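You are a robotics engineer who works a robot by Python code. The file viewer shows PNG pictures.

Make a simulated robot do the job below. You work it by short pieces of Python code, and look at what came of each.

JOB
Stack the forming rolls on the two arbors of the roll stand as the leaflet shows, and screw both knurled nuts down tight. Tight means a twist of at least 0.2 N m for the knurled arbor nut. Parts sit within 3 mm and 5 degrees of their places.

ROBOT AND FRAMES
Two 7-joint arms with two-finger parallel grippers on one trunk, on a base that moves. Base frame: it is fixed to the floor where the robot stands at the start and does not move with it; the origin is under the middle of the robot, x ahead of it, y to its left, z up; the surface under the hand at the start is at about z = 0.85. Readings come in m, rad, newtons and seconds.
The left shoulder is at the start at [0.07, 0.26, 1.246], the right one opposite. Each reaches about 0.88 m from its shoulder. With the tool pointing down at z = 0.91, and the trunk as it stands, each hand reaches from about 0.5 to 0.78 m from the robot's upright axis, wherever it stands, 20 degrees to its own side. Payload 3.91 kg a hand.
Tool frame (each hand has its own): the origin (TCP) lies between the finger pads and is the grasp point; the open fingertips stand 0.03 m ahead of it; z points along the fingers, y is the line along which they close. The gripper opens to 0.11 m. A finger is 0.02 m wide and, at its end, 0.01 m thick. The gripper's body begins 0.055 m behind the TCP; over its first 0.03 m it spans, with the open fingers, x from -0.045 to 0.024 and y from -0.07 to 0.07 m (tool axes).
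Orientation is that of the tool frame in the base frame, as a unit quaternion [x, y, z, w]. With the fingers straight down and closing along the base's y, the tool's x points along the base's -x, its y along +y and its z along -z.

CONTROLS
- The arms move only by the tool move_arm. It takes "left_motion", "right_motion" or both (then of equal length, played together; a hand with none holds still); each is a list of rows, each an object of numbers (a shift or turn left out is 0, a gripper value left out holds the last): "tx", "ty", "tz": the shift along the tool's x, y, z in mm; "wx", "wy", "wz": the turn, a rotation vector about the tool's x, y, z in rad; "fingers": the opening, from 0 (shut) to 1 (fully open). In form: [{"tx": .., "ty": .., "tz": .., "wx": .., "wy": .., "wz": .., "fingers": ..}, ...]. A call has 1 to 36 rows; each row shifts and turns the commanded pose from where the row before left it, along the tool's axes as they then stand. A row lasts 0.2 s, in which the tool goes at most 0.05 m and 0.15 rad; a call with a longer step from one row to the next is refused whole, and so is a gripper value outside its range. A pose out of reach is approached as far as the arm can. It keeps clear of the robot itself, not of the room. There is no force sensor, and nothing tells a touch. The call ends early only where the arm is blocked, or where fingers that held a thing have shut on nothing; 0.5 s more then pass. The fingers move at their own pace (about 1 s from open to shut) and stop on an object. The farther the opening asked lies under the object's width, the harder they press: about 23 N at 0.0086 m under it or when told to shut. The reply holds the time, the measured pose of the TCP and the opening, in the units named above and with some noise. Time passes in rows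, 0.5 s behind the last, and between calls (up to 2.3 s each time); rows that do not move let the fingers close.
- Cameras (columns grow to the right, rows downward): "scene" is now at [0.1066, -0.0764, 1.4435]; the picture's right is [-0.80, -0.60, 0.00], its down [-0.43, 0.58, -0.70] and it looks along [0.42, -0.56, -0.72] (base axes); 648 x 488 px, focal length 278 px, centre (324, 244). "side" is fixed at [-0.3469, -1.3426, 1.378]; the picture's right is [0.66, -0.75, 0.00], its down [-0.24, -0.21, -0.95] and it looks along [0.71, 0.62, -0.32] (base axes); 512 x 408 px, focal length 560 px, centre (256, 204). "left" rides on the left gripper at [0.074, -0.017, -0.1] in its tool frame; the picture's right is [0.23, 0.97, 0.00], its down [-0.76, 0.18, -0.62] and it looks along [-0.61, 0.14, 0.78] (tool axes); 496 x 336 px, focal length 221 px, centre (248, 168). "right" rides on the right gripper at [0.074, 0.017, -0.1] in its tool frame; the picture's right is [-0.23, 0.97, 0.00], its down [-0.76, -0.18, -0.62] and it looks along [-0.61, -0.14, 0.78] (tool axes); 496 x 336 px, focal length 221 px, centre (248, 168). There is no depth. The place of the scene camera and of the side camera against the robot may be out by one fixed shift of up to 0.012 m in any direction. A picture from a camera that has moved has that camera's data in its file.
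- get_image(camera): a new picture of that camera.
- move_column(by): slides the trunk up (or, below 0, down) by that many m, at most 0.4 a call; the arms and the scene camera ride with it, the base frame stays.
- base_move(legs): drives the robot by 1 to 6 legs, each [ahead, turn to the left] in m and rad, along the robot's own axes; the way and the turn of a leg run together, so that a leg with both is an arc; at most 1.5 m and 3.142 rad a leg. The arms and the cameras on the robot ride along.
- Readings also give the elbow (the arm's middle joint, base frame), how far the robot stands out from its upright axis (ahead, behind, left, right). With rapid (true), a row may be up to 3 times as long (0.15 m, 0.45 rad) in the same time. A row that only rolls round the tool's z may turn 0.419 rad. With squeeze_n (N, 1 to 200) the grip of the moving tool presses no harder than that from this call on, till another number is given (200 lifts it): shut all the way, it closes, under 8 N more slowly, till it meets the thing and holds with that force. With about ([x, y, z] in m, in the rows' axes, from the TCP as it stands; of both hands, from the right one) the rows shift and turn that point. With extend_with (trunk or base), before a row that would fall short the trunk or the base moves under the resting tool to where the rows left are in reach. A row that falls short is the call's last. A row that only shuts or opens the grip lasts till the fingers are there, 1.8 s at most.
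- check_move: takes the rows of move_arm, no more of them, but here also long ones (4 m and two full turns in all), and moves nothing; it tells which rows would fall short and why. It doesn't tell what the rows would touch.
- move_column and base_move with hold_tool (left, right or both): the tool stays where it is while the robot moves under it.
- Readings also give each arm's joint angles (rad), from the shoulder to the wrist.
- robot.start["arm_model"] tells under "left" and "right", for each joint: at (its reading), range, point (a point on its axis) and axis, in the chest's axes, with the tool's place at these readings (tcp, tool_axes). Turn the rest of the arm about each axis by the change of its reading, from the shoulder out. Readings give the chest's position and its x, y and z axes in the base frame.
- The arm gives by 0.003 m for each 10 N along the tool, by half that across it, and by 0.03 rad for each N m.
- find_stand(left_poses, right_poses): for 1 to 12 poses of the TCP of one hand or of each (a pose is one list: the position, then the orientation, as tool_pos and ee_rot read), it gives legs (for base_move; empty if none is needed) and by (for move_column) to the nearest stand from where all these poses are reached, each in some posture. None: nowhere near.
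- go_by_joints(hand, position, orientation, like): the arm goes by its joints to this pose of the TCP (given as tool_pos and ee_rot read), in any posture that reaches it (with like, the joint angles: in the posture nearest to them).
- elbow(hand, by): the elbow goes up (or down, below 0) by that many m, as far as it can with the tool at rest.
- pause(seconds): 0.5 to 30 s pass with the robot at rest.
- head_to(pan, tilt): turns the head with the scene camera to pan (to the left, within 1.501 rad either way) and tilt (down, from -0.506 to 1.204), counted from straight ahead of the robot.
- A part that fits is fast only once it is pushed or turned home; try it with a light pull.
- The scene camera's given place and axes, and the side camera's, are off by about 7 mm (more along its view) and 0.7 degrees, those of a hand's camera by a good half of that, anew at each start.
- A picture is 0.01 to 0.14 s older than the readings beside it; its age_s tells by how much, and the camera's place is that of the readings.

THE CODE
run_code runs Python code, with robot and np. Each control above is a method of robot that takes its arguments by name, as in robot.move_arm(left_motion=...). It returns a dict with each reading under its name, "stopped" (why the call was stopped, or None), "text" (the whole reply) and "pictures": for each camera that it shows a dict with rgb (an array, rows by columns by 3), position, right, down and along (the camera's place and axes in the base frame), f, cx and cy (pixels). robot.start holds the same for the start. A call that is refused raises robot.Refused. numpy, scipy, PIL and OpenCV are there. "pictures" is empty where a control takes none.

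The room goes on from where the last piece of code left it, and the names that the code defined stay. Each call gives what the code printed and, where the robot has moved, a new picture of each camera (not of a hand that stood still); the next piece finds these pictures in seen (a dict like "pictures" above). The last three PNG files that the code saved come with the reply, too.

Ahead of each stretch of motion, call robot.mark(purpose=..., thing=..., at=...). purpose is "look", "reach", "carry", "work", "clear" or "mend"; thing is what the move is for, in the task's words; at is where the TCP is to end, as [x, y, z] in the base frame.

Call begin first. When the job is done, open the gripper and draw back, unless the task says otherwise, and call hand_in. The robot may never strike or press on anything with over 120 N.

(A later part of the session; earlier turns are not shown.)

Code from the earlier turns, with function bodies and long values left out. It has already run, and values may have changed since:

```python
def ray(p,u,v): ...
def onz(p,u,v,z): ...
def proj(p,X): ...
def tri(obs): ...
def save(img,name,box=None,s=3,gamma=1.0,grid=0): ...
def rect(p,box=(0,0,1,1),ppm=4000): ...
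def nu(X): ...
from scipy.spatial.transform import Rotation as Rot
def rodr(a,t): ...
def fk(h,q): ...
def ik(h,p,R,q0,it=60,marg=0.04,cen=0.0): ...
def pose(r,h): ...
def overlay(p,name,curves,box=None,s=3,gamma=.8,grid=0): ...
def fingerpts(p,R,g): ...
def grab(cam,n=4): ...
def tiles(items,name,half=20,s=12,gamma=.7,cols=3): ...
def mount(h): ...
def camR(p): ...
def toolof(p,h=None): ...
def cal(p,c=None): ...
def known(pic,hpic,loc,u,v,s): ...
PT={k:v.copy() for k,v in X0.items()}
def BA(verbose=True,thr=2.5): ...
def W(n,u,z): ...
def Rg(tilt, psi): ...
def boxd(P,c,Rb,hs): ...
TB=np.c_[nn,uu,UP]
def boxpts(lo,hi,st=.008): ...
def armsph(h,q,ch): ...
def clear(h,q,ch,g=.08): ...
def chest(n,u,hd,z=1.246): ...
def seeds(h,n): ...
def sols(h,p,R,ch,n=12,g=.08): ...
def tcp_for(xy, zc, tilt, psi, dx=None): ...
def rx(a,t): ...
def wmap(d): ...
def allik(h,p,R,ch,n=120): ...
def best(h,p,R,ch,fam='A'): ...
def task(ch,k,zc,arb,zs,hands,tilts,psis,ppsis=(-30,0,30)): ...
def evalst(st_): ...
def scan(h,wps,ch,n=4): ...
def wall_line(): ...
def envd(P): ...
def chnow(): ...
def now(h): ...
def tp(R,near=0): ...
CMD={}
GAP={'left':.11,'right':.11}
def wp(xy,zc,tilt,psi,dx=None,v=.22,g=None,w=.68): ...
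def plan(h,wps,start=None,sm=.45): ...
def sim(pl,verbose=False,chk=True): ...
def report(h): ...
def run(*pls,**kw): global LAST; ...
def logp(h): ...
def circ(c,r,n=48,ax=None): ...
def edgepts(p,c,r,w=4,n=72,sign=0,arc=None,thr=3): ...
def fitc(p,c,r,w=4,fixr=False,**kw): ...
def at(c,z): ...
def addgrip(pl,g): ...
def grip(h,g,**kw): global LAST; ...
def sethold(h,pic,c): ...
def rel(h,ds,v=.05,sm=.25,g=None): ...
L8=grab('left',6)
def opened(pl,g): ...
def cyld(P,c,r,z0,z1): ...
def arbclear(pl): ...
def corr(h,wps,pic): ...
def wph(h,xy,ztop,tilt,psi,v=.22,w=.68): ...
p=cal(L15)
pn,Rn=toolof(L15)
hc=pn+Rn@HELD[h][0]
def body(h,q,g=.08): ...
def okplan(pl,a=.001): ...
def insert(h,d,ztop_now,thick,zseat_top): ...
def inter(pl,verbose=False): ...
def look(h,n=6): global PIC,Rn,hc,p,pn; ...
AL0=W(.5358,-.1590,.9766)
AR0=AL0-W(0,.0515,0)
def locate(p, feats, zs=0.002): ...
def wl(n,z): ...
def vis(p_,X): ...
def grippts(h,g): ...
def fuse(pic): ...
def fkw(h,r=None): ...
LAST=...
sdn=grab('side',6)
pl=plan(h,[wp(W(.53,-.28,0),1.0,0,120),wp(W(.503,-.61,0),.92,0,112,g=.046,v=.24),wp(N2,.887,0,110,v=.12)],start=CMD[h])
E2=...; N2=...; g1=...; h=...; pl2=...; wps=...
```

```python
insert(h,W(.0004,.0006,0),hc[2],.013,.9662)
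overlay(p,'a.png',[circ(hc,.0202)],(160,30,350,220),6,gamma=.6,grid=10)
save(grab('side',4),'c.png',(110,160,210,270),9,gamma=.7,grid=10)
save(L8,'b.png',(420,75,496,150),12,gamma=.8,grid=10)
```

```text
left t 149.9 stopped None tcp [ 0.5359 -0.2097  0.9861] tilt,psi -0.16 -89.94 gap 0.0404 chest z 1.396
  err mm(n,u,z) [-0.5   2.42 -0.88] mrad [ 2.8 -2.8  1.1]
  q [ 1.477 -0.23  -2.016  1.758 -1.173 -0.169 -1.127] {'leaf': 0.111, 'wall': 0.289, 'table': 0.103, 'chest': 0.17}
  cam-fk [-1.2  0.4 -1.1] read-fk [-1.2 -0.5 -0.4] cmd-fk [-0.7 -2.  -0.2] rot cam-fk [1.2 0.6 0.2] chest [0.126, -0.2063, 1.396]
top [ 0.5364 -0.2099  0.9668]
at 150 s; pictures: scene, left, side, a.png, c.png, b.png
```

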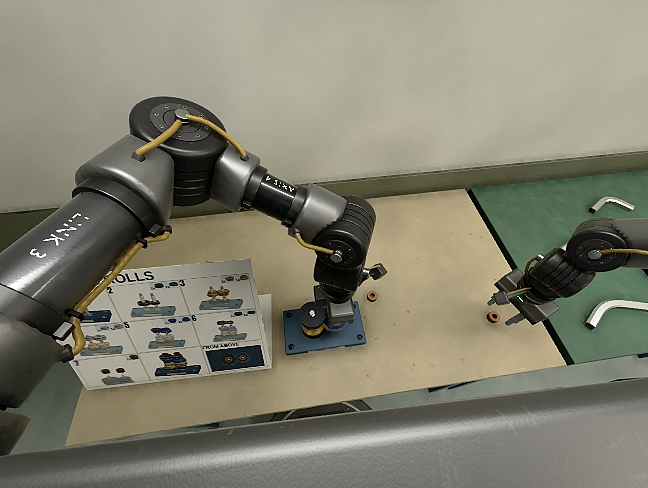

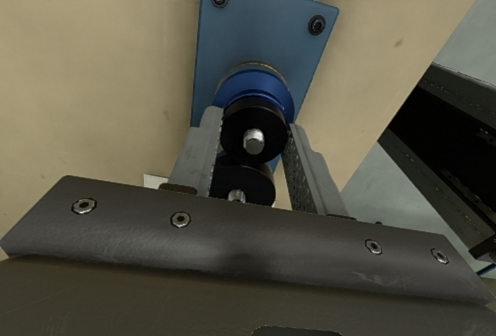

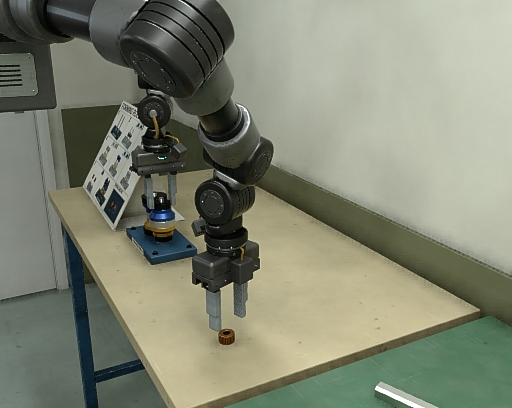

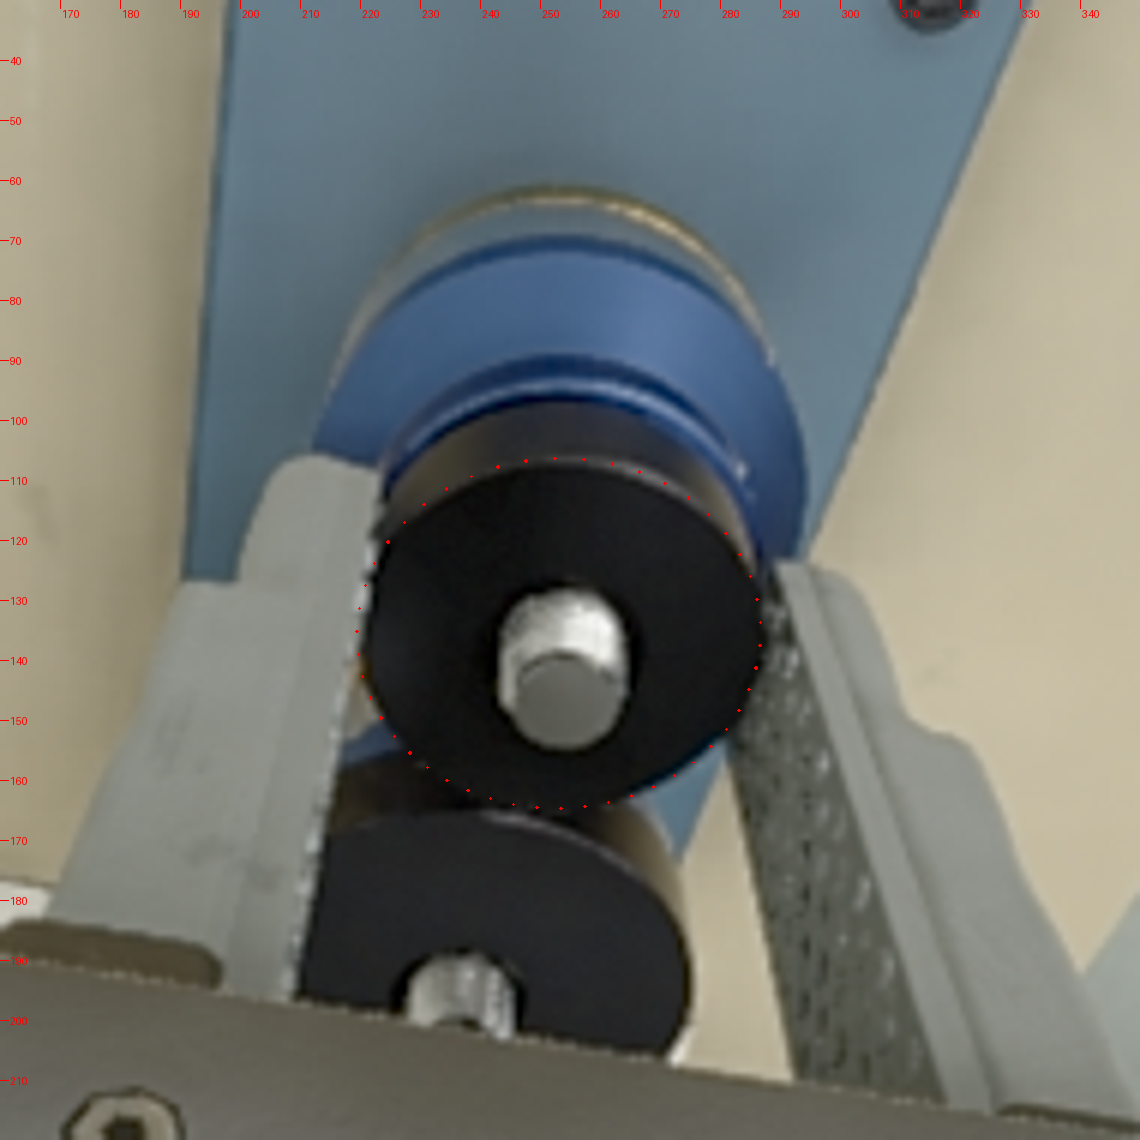

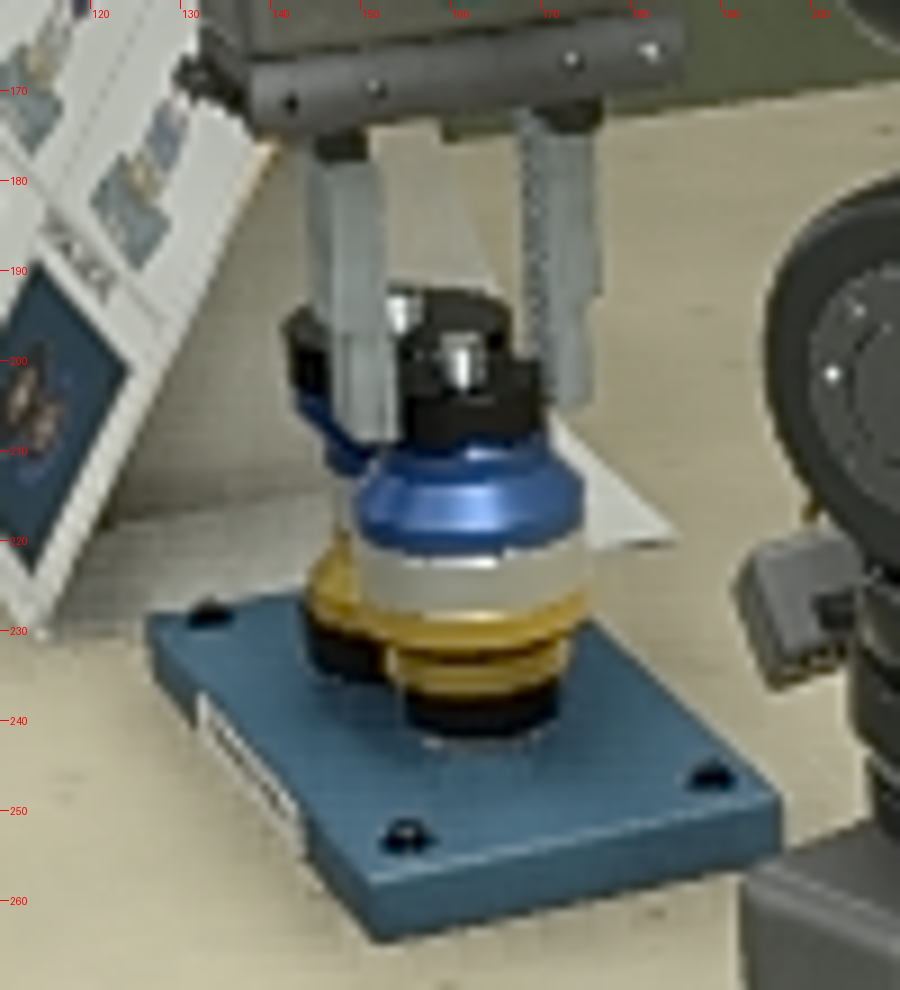

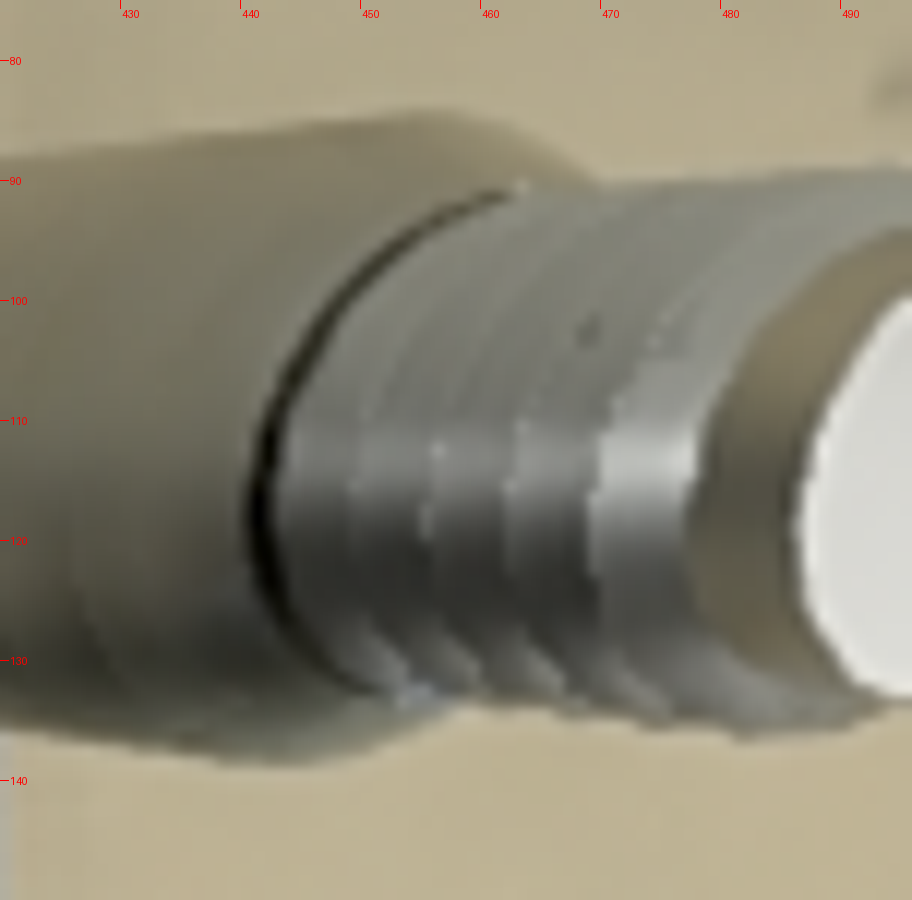

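```python
h='left';GAP[h]=.055
pl=opened(plan(h,[wp(AR0,1.0,0,-90,v=.15),wp(W(.70,-.18,0),1.02,0,-75),wp(W(.78,-.03,0),1.02,0,-60)],start=CMD[h],sm=.35),.055)
assert okplan(pl,.003)
print([nu(x[0]) for x in pl['poses'][:5]])
robot.mark(purpose='clear',thing='small black forming roll',at=list(pl['poses'][-1][0]))
run(pl)
h='right';look(h);RP=PIC;N2,_,E=fitc(p,N2,.0062,4,sign=1)
robot.mark(purpose='reach',thing='knurled arbor nut',at=list(tcp_for(N2,.854,0,110)[0]))
run(plan(h,corr(h,[wp(N2,.872,0,110,v=.07),wp(N2,.854,0,110,v=.06)],RP),start=CMD[h],sm=.3));logp(h)
look(h);N2,_,E=fitc(p,N2,.0062,4,sign=1);print(Rn.T@(N2-pn)*1000)
overlay(p,'b.png',[E,circ(at(N2,.85),.0133,24)],(190,100,290,180),10,gamma=.7,grid=10)
SD_stack=grab('side',10)
save(SD_stack,'c.png',(120,180,200,265),12,gamma=.7,grid=10)
```

```text
sim 12 rows {'leaf': 0.082, 'wall': 0.113, 'table': 0.102, 'chest': 0.166, 'err': -0.0} [ 1.63  0.21 -2.02  1.35 -1.15  0.15 -1.42]
every row is in reach
arbor clearance [ 19  17  17  28  52  91 122 148 175 205 227]
other arm 0.233 leaf/wall 0.082
[array([ 0.5364, -0.2121,  0.9869]), array([ 0.5362, -0.2118,  0.9957]), array([ 0.5401, -0.2102,  1.0176]), array([ 0.5648, -0.2051,  1.0329]), array([ 0.6063, -0.1974,  1.0386])]
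left t 153.2 stopped None tcp [ 0.7787 -0.0278  1.05  ] tilt,psi 0.03 -60.17 gap 0.0554 chest z 1.3975
  err mm(n,u,z) [-1.28  2.2  -0.01] mrad [-1.5  1.5 -2.9]
  q [ 1.63   0.209 -2.028  1.342 -1.148  0.155 -1.429] {'leaf': 0.103, 'wall': 0.114, 'table': 0.165, 'chest': 0.228}
  fit [ 0.5    -0.6315  0.865 ] d 12.44 n 72 inl 72 px [237.68 119.71]
right t 154.5 stopped None tcp [ 0.4986 -0.6319  0.8846] tilt,psi 0.2 110.21 gap 0.0473 chest z 1.3975
  err mm(n,u,z) [-0.51 -2.59  0.62] mrad [3.6 0.2 3.7]
  q [ 1.283  1.155 -2.232  1.84  -0.681 -0.326 -2.962] {'leaf': 0.473, 'wall': 0.412, 'table': 0.001, 'chest': 0.312}
  cam-fk [-1.  -1.3  0.7] read-fk [-0.4 -1.  -0.3] cmd-fk [-0.5  1.3  0.1] rot cam-fk [1.9 0.  1.1] chest [0.1251, -0.2037, 1.3975]
  fit [ 0.4995 -0.6314  0.865 ] d 12.50 n 72 inl 72 px [239.02 145.66]
[-0.07931056  0.48273996 19.18381486]
at 155 s; pictures: scene, right, left, side, b.png, c.png
```

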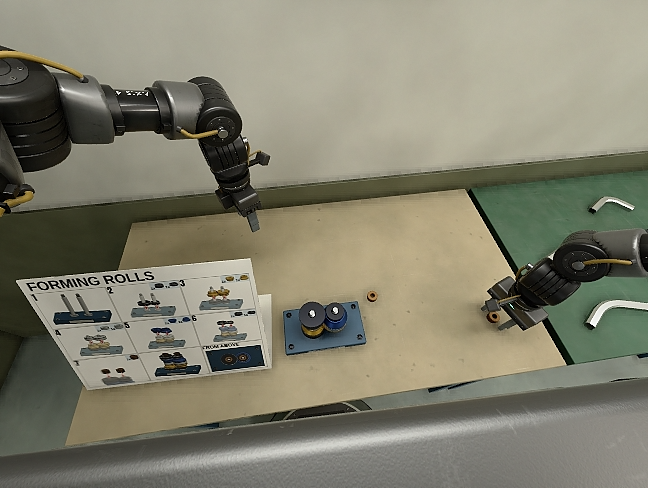

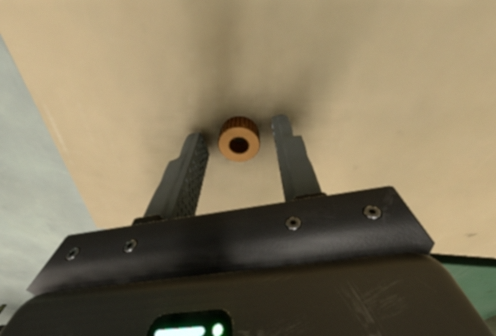

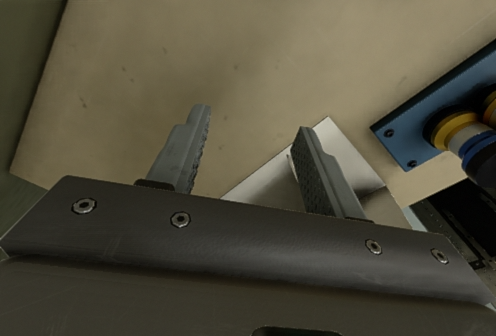

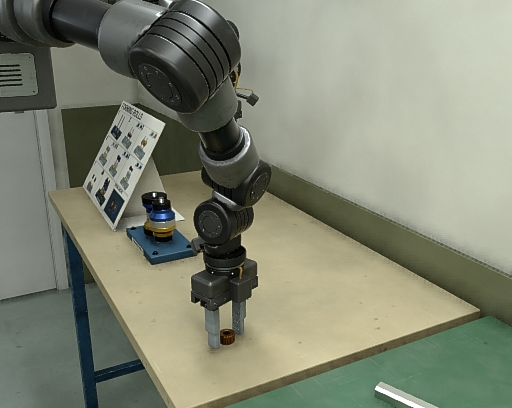

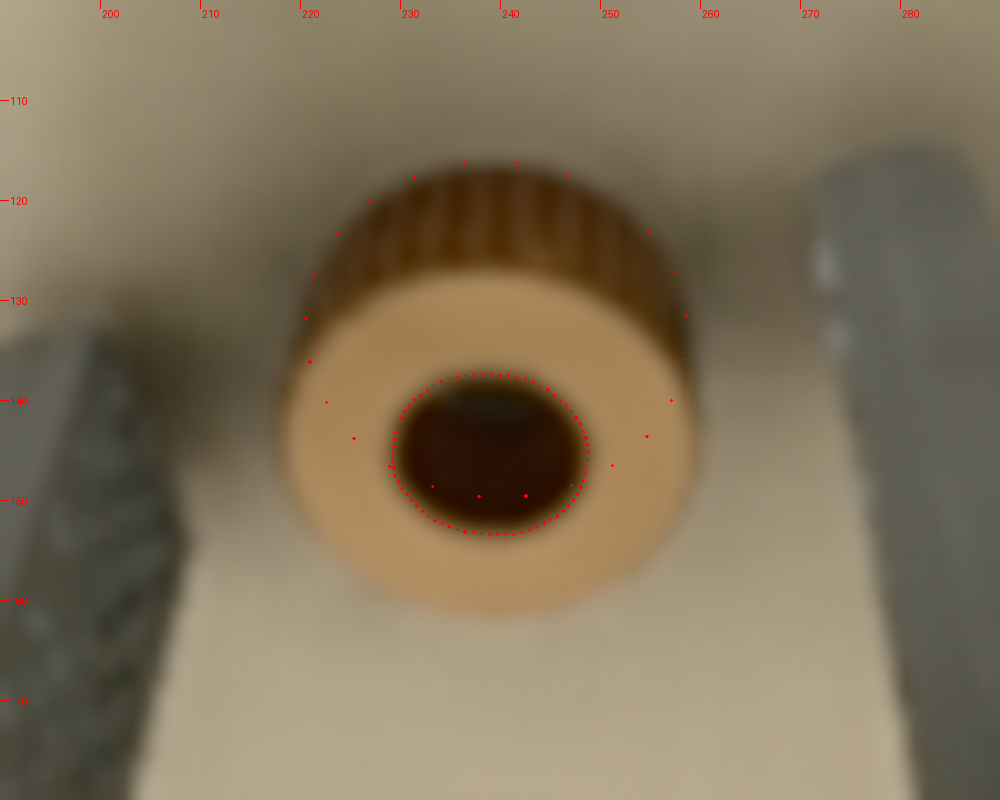

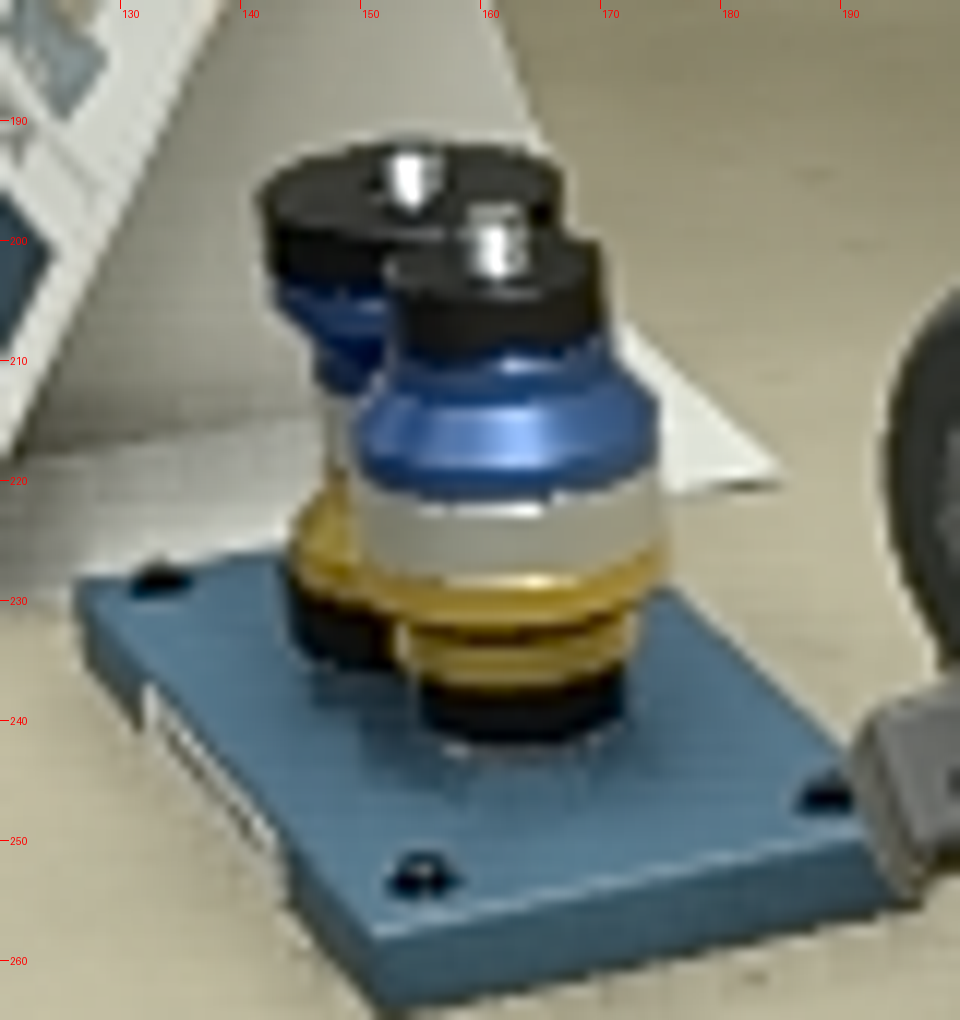

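```python
grip(h,0);logp(h);look(h);RP=PIC;N2,_,E=fitc(p,N2,.0062,3,sign=1);sethold(h,PIC,N2)
ps=186
wps=corr(h,[wph(h,N2,.91,0,108,.14),wph(h,W(.515,-.48,0),1.005,0,124),wph(h,AR0,1.02,0,ps,.2),wph(h,AR0,.999,0,ps,.06)],RP)
pl2=plan(h,wps+corr(h,[wph(h,AR0,.983,0,ps,.12)],RP),start=CMD[h]);pl2['gap']=.027
if okplan(pl2):
    robot.mark(purpose='carry',thing='knurled arbor nut',at=list(pl2['poses'][-1][0]+[0,0,.006]))
    run(plan(h,wps,start=CMD[h]));logp(h);look(h)
    tL,_,E2=fitc(p,AL0,.005,3,sign=-1);ho,_,E=fitc(p,hc,.0062,2.5)
    print(np.round(TB.T@(tL-W(0,.0515,0)-hc)*1000,2),np.round(TB.T@(AR0-hc)*1000,2))
    overlay(p,'a.png',[E2,E,circ(at(AR0,.9672),.0203),circ(at(AL0,.9672),.0295)],(190,60,370,190),7,gamma=.6,grid=10)
    sdn=grab('side',6);tiles([(sdn,160,192)],'c.png',half=24,s=14,cols=1)
```

```text
right t 155.3 stopped None tcp [ 0.5003 -0.6313  0.8835] tilt,psi 0.18 110.17 gap 0.026 chest z 1.3975
  err mm(n,u,z) [ 1.23 -1.95 -0.47] mrad [ 3.6 -1.   3. ]
  q [ 1.285  1.154 -2.232  1.841 -0.682 -0.326 -2.96 ] {'leaf': 0.472, 'wall': 0.411, 'table': 0.001, 'chest': 0.312}
  cam-fk [-0.1 -1.3 -0.9] read-fk [ 0.2  0.4 -0.3] cmd-fk [-1.3  0.6 -0.5] rot cam-fk [1.4 0.  0.5] chest [0.1251, -0.2037, 1.3975]
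  fit [ 0.5    -0.6303  0.865 ] d 12.59 n 72 inl 72 px [237.89 145.46]
held [ 0.17 -0.21 19.28] [ 0.003  0.002 -1.   ]
sim 19 rows {'leaf': 0.094, 'wall': 0.286, 'table': 0.005, 'chest': 0.156, 'err': -0.0} [ 1.5   0.03 -2.02  2.05 -1.19 -0.27 -2.87]
every row is in reach
arbor clearance [310 302 282 258 240 223 200 172 141 110  79  51  31  29  24  11   4   4]
other arm 0.181 leaf/wall 0.094
right t 159.4 stopped None tcp [ 0.5341 -0.211   1.0175] tilt,psi 0.14 185.91 gap 0.026 chest z 1.3952
  err mm(n,u,z) [-0.69 -1.92 -0.45] mrad [ 5.1  2.9 -1.6]
  q [ 1.538  0.031 -1.997  2.094 -1.204 -0.241 -2.827] {'leaf': 0.096, 'wall': 0.285, 'table': 0.133, 'chest': 0.161}
  cam-fk [-0.4 -1.4 -0.2] read-fk [-0.9 -0.5  2. ] cmd-fk [0.3 0.5 0.3] rot cam-fk [-0.6  3.8  1.9] chest [0.1268, -0.2047, 1.3952]
  fit [ 0.5366 -0.1586  0.9766] d 10.09 n 69 inl 52 px [311.22 123.54]
  fit [ 0.5334 -0.2106  0.9991] d 12.14 n 72 inl 72 px [237.72 145.01]
[  2.85   0.42 -22.53] [  2.04   0.06 -22.53]
at 159 s; pictures: scene, right, side, a.png, c.png
```

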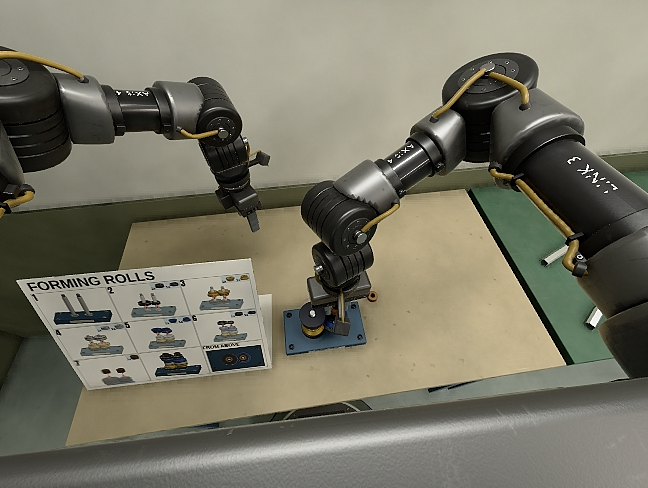

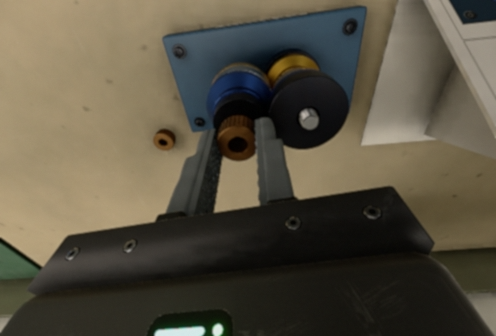

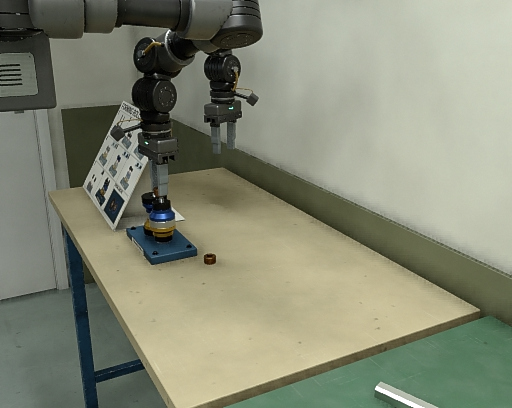

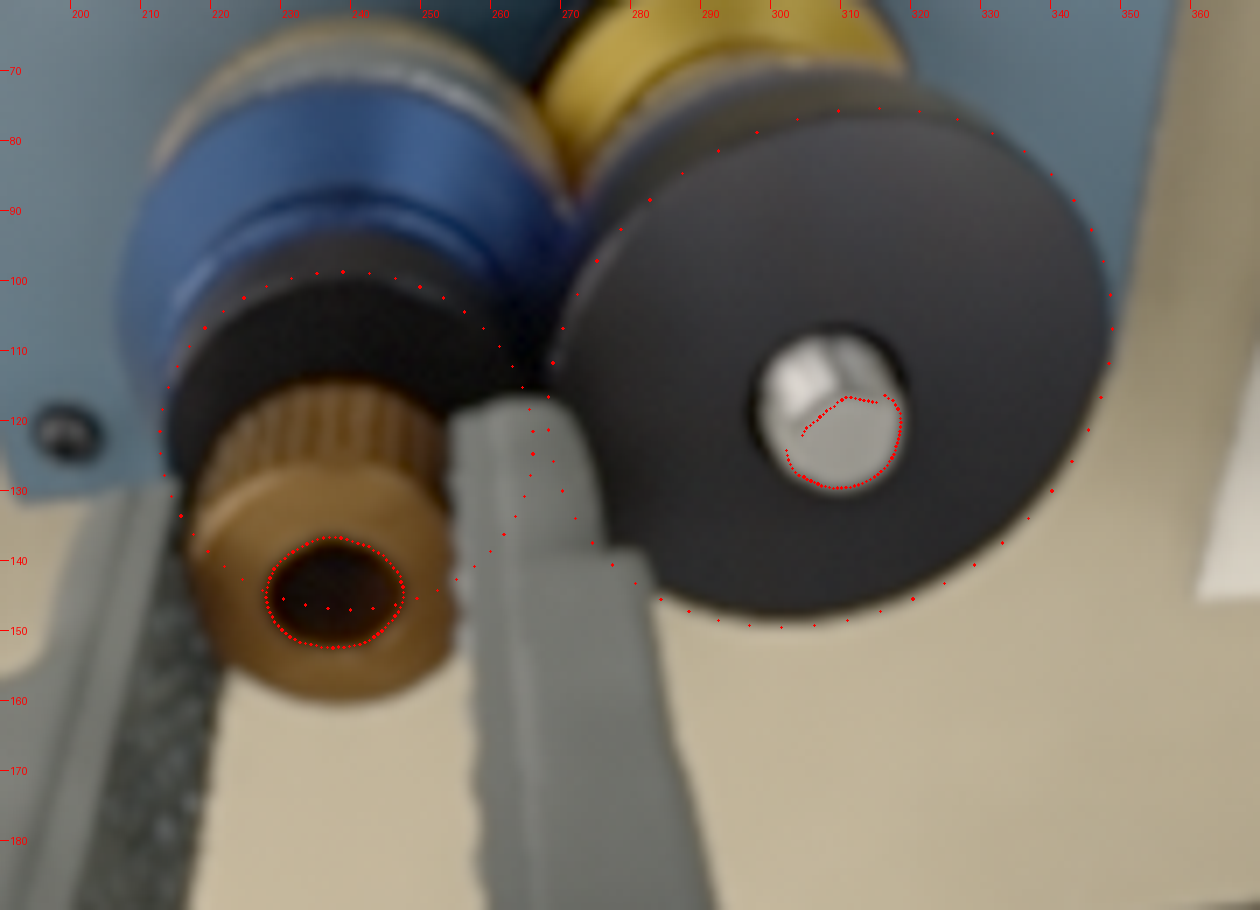

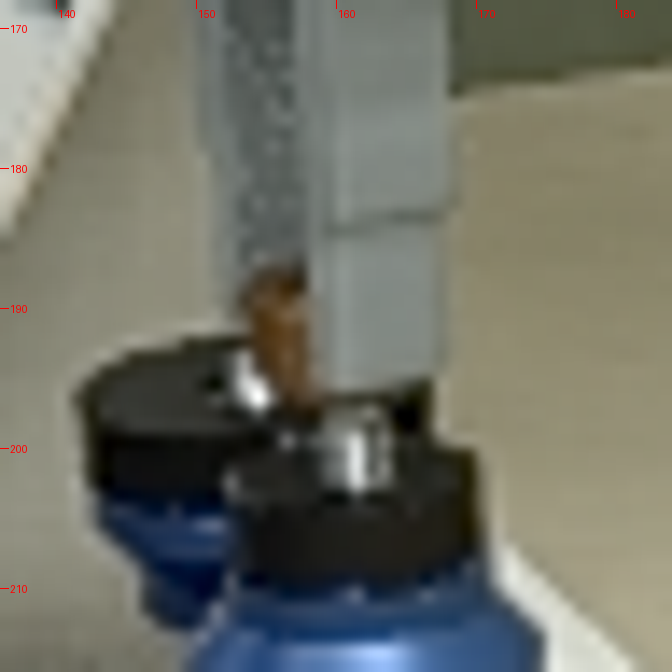

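```python
g1,_,E=fitc(p,at(AL0,.9672),.0293,2.5,arc=[(0,180)])
d=W(.0026,.0003,0)
run(rel(h,[d+[0,0,-.002],d+[0,0,.9886-hc[2]]],[.015,.015]));logp(h);look(h);print('top',nu(hc))
def nutview(name='a.png',box=(170,50,370,200)):
    ho,_,E=fitc(p,hc,.0062,2.5);print('  nut in hand',np.round(Rn.T@(ho-pn)*1000,2))
    overlay(p,name,[E,circ(at(AR0,.9672),.0203,24),circ(at(AL0,.9672),.0295,24)],box,6,gamma=.6,grid=10)
nutview()
g1,_,E=fitc(p,at(AL0,.9672),.0293,2.5,arc=[(0,180)])
sdn=grab('side',6);tiles([(sdn,160,192)],'c.png',half=24,s=14,cols=1)
```

```text
fit [ 0.5355 -0.1593  0.9672] d 59.17 n 37 inl 31 px [307.55 116.34]
right t 161.0 stopped None tcp [ 0.5375 -0.2113  1.0103] tilt,psi 0.14 186.26 gap 0.026 chest z 1.3969
  err mm(n,u,z) [ 0.15 -2.51  2.85] mrad [0.9 2.5 4.5]
  q [ 1.518  0.03  -2.011  2.063 -1.199 -0.25  -2.862] {'leaf': 0.095, 'wall': 0.286, 'table': 0.124, 'chest': 0.166}
  cam-fk [ 0.2 -0.9  2.3] read-fk [-0.7 -0.3  1.1] cmd-fk [ 0.   1.7 -0.5] rot cam-fk [1.6 0.9 0.7] chest [0.1261, -0.2049, 1.3969]
top [ 0.5368 -0.2113  0.9898]
  fit [ 0.5359 -0.2115  0.9898] d 11.92 n 72 inl 70 px [237.41 144.37]
  nut in hand [ 1.04 -0.29 19.28]
  fit [ 0.5358 -0.1599  0.9672] d 59.08 n 37 inl 35 px [311.01 119.33]
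at 161 s; pictures: scene, right, side, a.png, c.png
```

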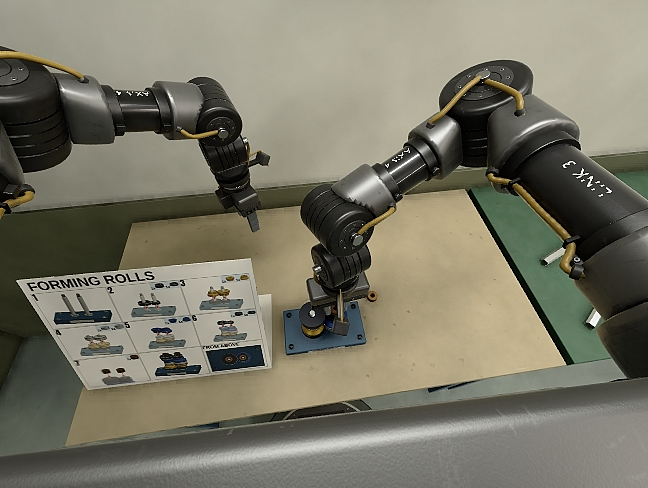

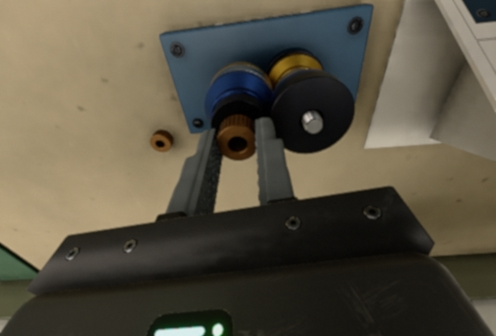

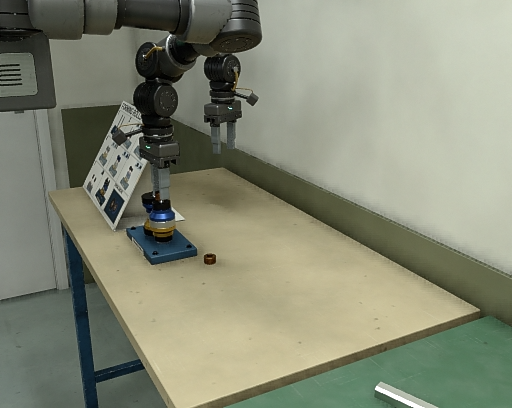

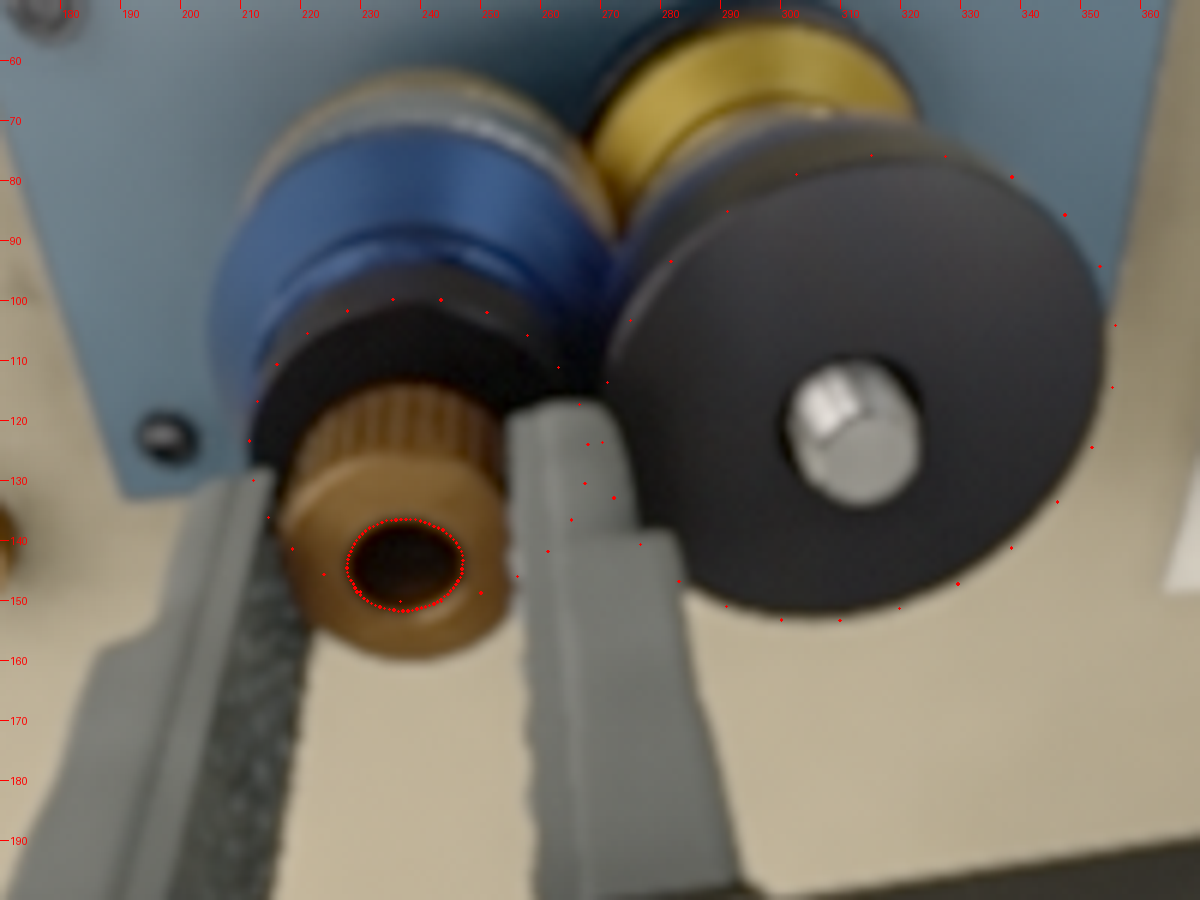

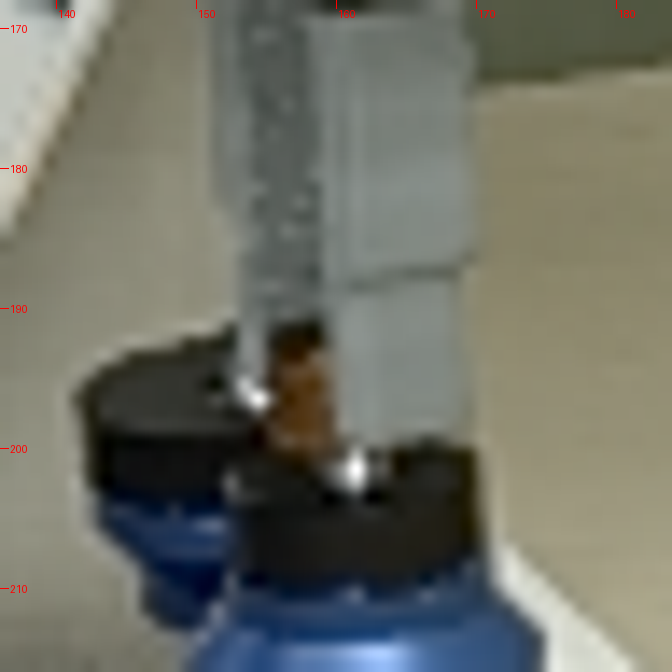

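```python
def fromrows(h,rows):
    p_,R=CMD[h];g=GAP[h];poses=[]
    for r in rows:
        p_=p_+R@np.array([r.get(k,0) for k in('tx','ty','tz')])/1000;R=R@Rot.from_rotvec([r.get(k,0) for k in('wx','wy','wz')]).as_matrix()
        g=r['fingers']*.11 if 'fingers' in r else g;poses.append((p_,R,g))
    return dict(h=h,rows=[{k:float(v) for k,v in r.items()} for r in rows],poses=poses)
def rollrows(h,ang,d=(0,0,0),mx=.415):
    t=CMD[h][1].T@np.array(d,float)*1000;s=np.sign(ang);a=abs(ang)-.14
    n=max(1,int(np.ceil(a/mx-.5)));w=a/(n+.5)
    return [dict(tx=t[0],ty=t[1],tz=t[2],wz=s*.14)]+[dict(wz=s*w)]*n+[dict(wz=s*w/2)]
def status(h):
    logp(h);look(h);Rf=fkw(h)[1]
    print('  top',nu(hc),'cmd',nu(CMD[h][0]),'fk',nu(fkw(h)[0]),'twist lag mrad',round(Rot.from_matrix(Rf@CMD[h][1].T).as_rotvec()[2]*1000,1))
status(h)
pl=fromrows(h,rollrows(h,5.7,W(-.0007,0,-.0015)))
ck=sim(pl)
if 'every row' in ck['text']:
    robot.mark(purpose='work',thing='knurled arbor nut',at=list(at(AR0,1.0015)))
    run(pl);status(h);nutview(box=(120,50,370,220))
    sdn=grab('side',6);tiles([(sdn,160,192)],'c.png',half=24,s=14,cols=1)
```

```text
cam-fk [ 0.2 -0.9  2.3] read-fk [-0.7 -0.3  1.1] cmd-fk [ 0.   1.7 -0.5] rot cam-fk [1.6 0.9 0.7] chest [0.1261, -0.2049, 1.3969]
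  top [ 0.5368 -0.2113  0.9898] cmd [ 0.5374 -0.2088  1.0075] fk [ 0.5373 -0.2104  1.008 ] twist lag mrad 3.8
sim 15 rows {'leaf': 0.064, 'wall': 0.286, 'table': 0.121, 'chest': 0.166, 'err': -0.0} [ 1.35  0.08 -1.8   2.04 -1.45 -0.31  2.81]
every row is in reach
right t 164.5 stopped None tcp [ 0.5369 -0.211   1.0072] tilt,psi -0.02 -140.7 gap 0.026 chest z 1.3965
  err mm(n,u,z) [ 0.27 -2.16  1.22] mrad [-2.  -2.1 -2.1]
  q [ 1.494  0.035 -1.983  2.059 -1.236 -0.262  2.841] {'leaf': 0.105, 'wall': 0.287, 'table': 0.123, 'chest': 0.165}
  cam-fk [-0.3 -1.7  0.2] read-fk [-1.2  0.2  0.5] cmd-fk [-0.5  0.5 -1.1] rot cam-fk [-0.7  1.4 -1.8] chest [0.1261, -0.205, 1.3965]
  top [ 0.5366 -0.2102  0.9881] cmd [ 0.5367 -0.2088  1.006 ] fk [ 0.5372 -0.2093  1.007 ] twist lag mrad -0.3
  fit [ 0.5361 -0.2107  0.9881] d 12.32 n 72 inl 61 px [237.61 144.57]
  nut in hand [ 0.87 -0.21 19.28]
at 164 s; pictures: scene, right, side, a.png, c.png
```

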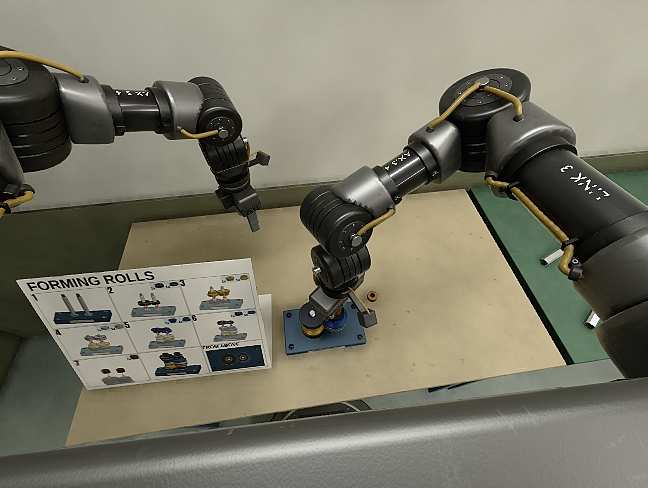

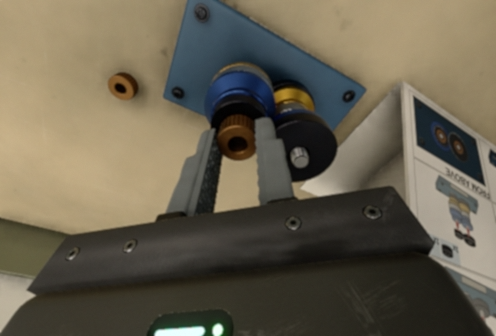

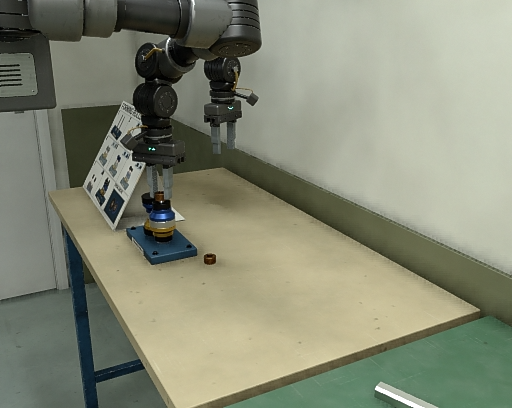

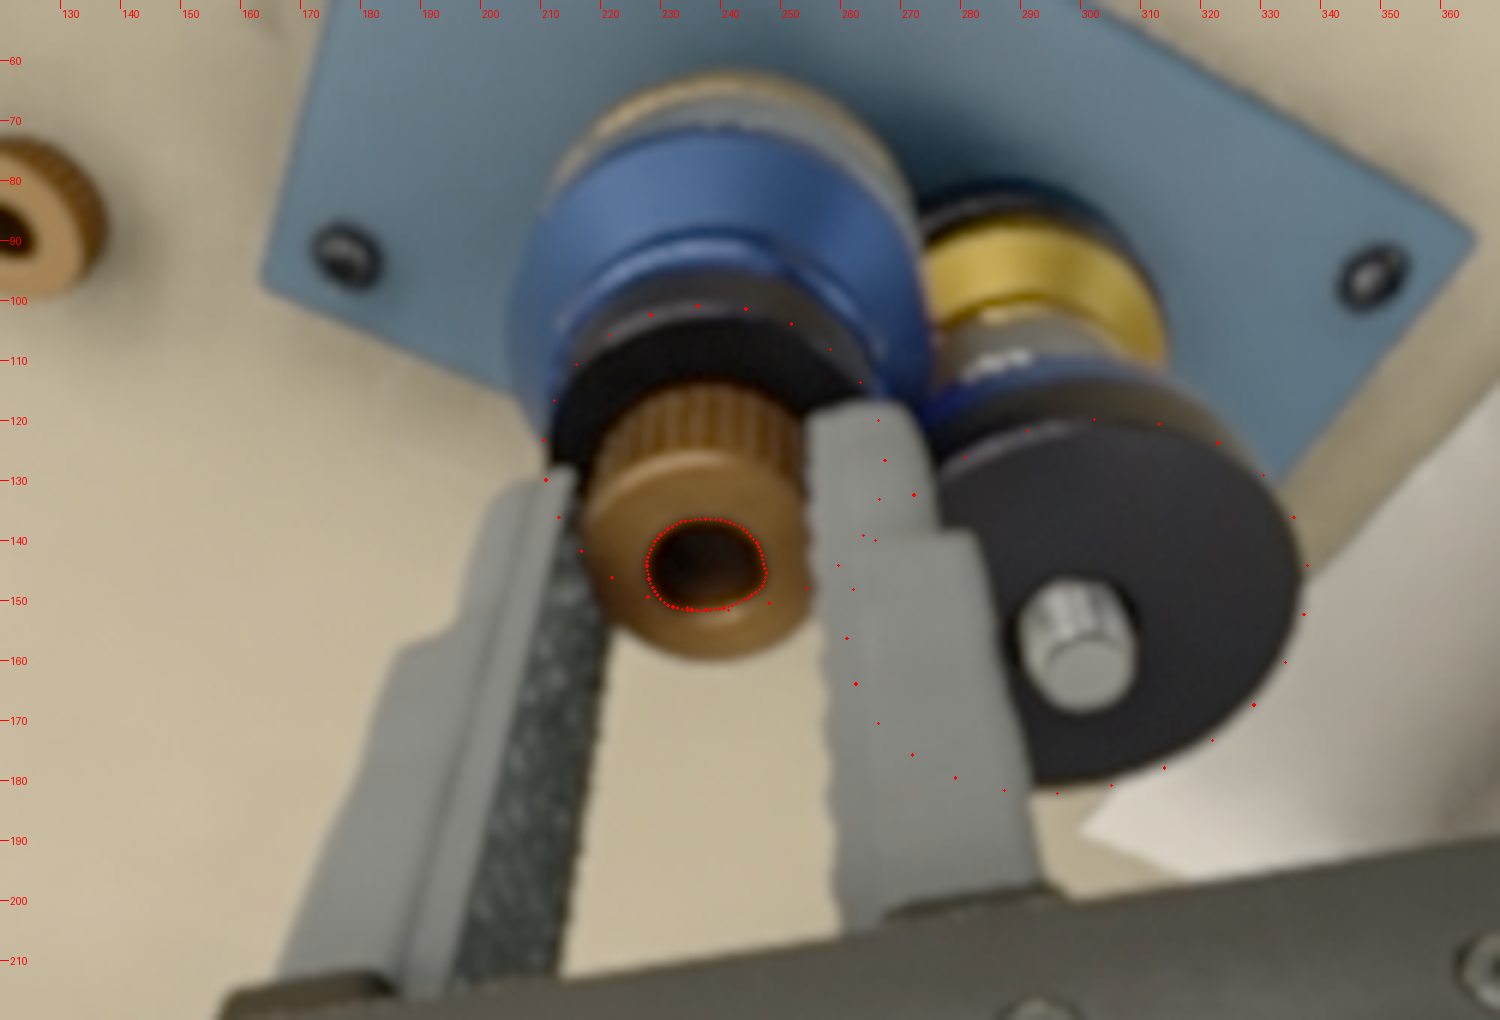

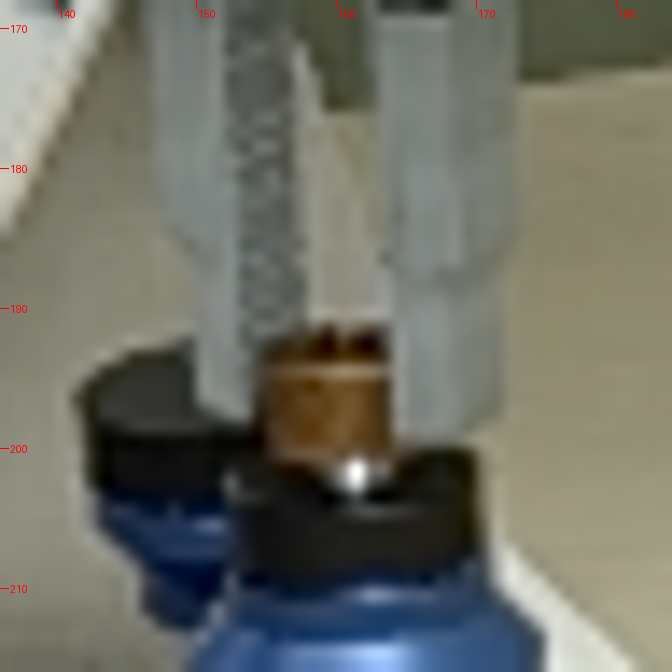

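```python
import inspect
h='right'
status(h);nutview('a.png')
S=grab('side',6);save(S,'b.png',(125,150,205,230),10)
print(LAST['text'])
```

```text
cam-fk [-0.3 -1.7  0.2] read-fk [-1.2  0.2  0.5] cmd-fk [-0.5  0.5 -1.1] rot cam-fk [-0.7  1.4 -1.8] chest [0.1261, -0.205, 1.3965]
  top [ 0.5366 -0.2102  0.9881] cmd [ 0.5367 -0.2088  1.006 ] fk [ 0.5372 -0.2093  1.007 ] twist lag mrad -0.3
  fit [ 0.5361 -0.2107  0.9881] d 12.36 n 72 inl 61 px [237.61 144.58]
  nut in hand [ 0.86 -0.21 19.28]
time_s: 164.5
left_tool_pos: [0.7179, -0.3058, 1.0484]
left_ee_rot: [0.76, -0.65, 0.0, -0.001]
left_finger_gap: 0.0554
left_joint angles: [1.63, 0.208, -2.028, 1.344, -1.148, 0.154, -1.428]
left_elbow: [0.6589, -0.097, 1.4074]
right_tool_pos: [0.4256, -0.3871, 1.0075]
right_ee_rot: [-0.16, 0.987, -0.001, 0.001]
right_finger_gap: 0.026
right_joint angles: [1.494, 0.035, -1.983, 2.059, -1.236, -0.262, 2.841]
right_elbow: [0.4392, -0.6047, 1.3553]
right joints allow a turn about the tool's z of: [0.175, -5.934]
trunk travel left (down, up): [-0.905, 0.035]
robot x, y, heading: [0.1242, -0.2024, -0.412]
stands out: [0.663, 0.284, 0.391, 0.329]
chest position: [0.1261, -0.205, 1.3965]
chest axes: [[0.9192, -0.3938, 0.0002], [0.3938, 0.9192, 0.0], [-0.0002, 0.0001, 1.0]]
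head pan, tilt: [-0.099, 0.979]
at 164 s; pictures: a.png, b.png
```

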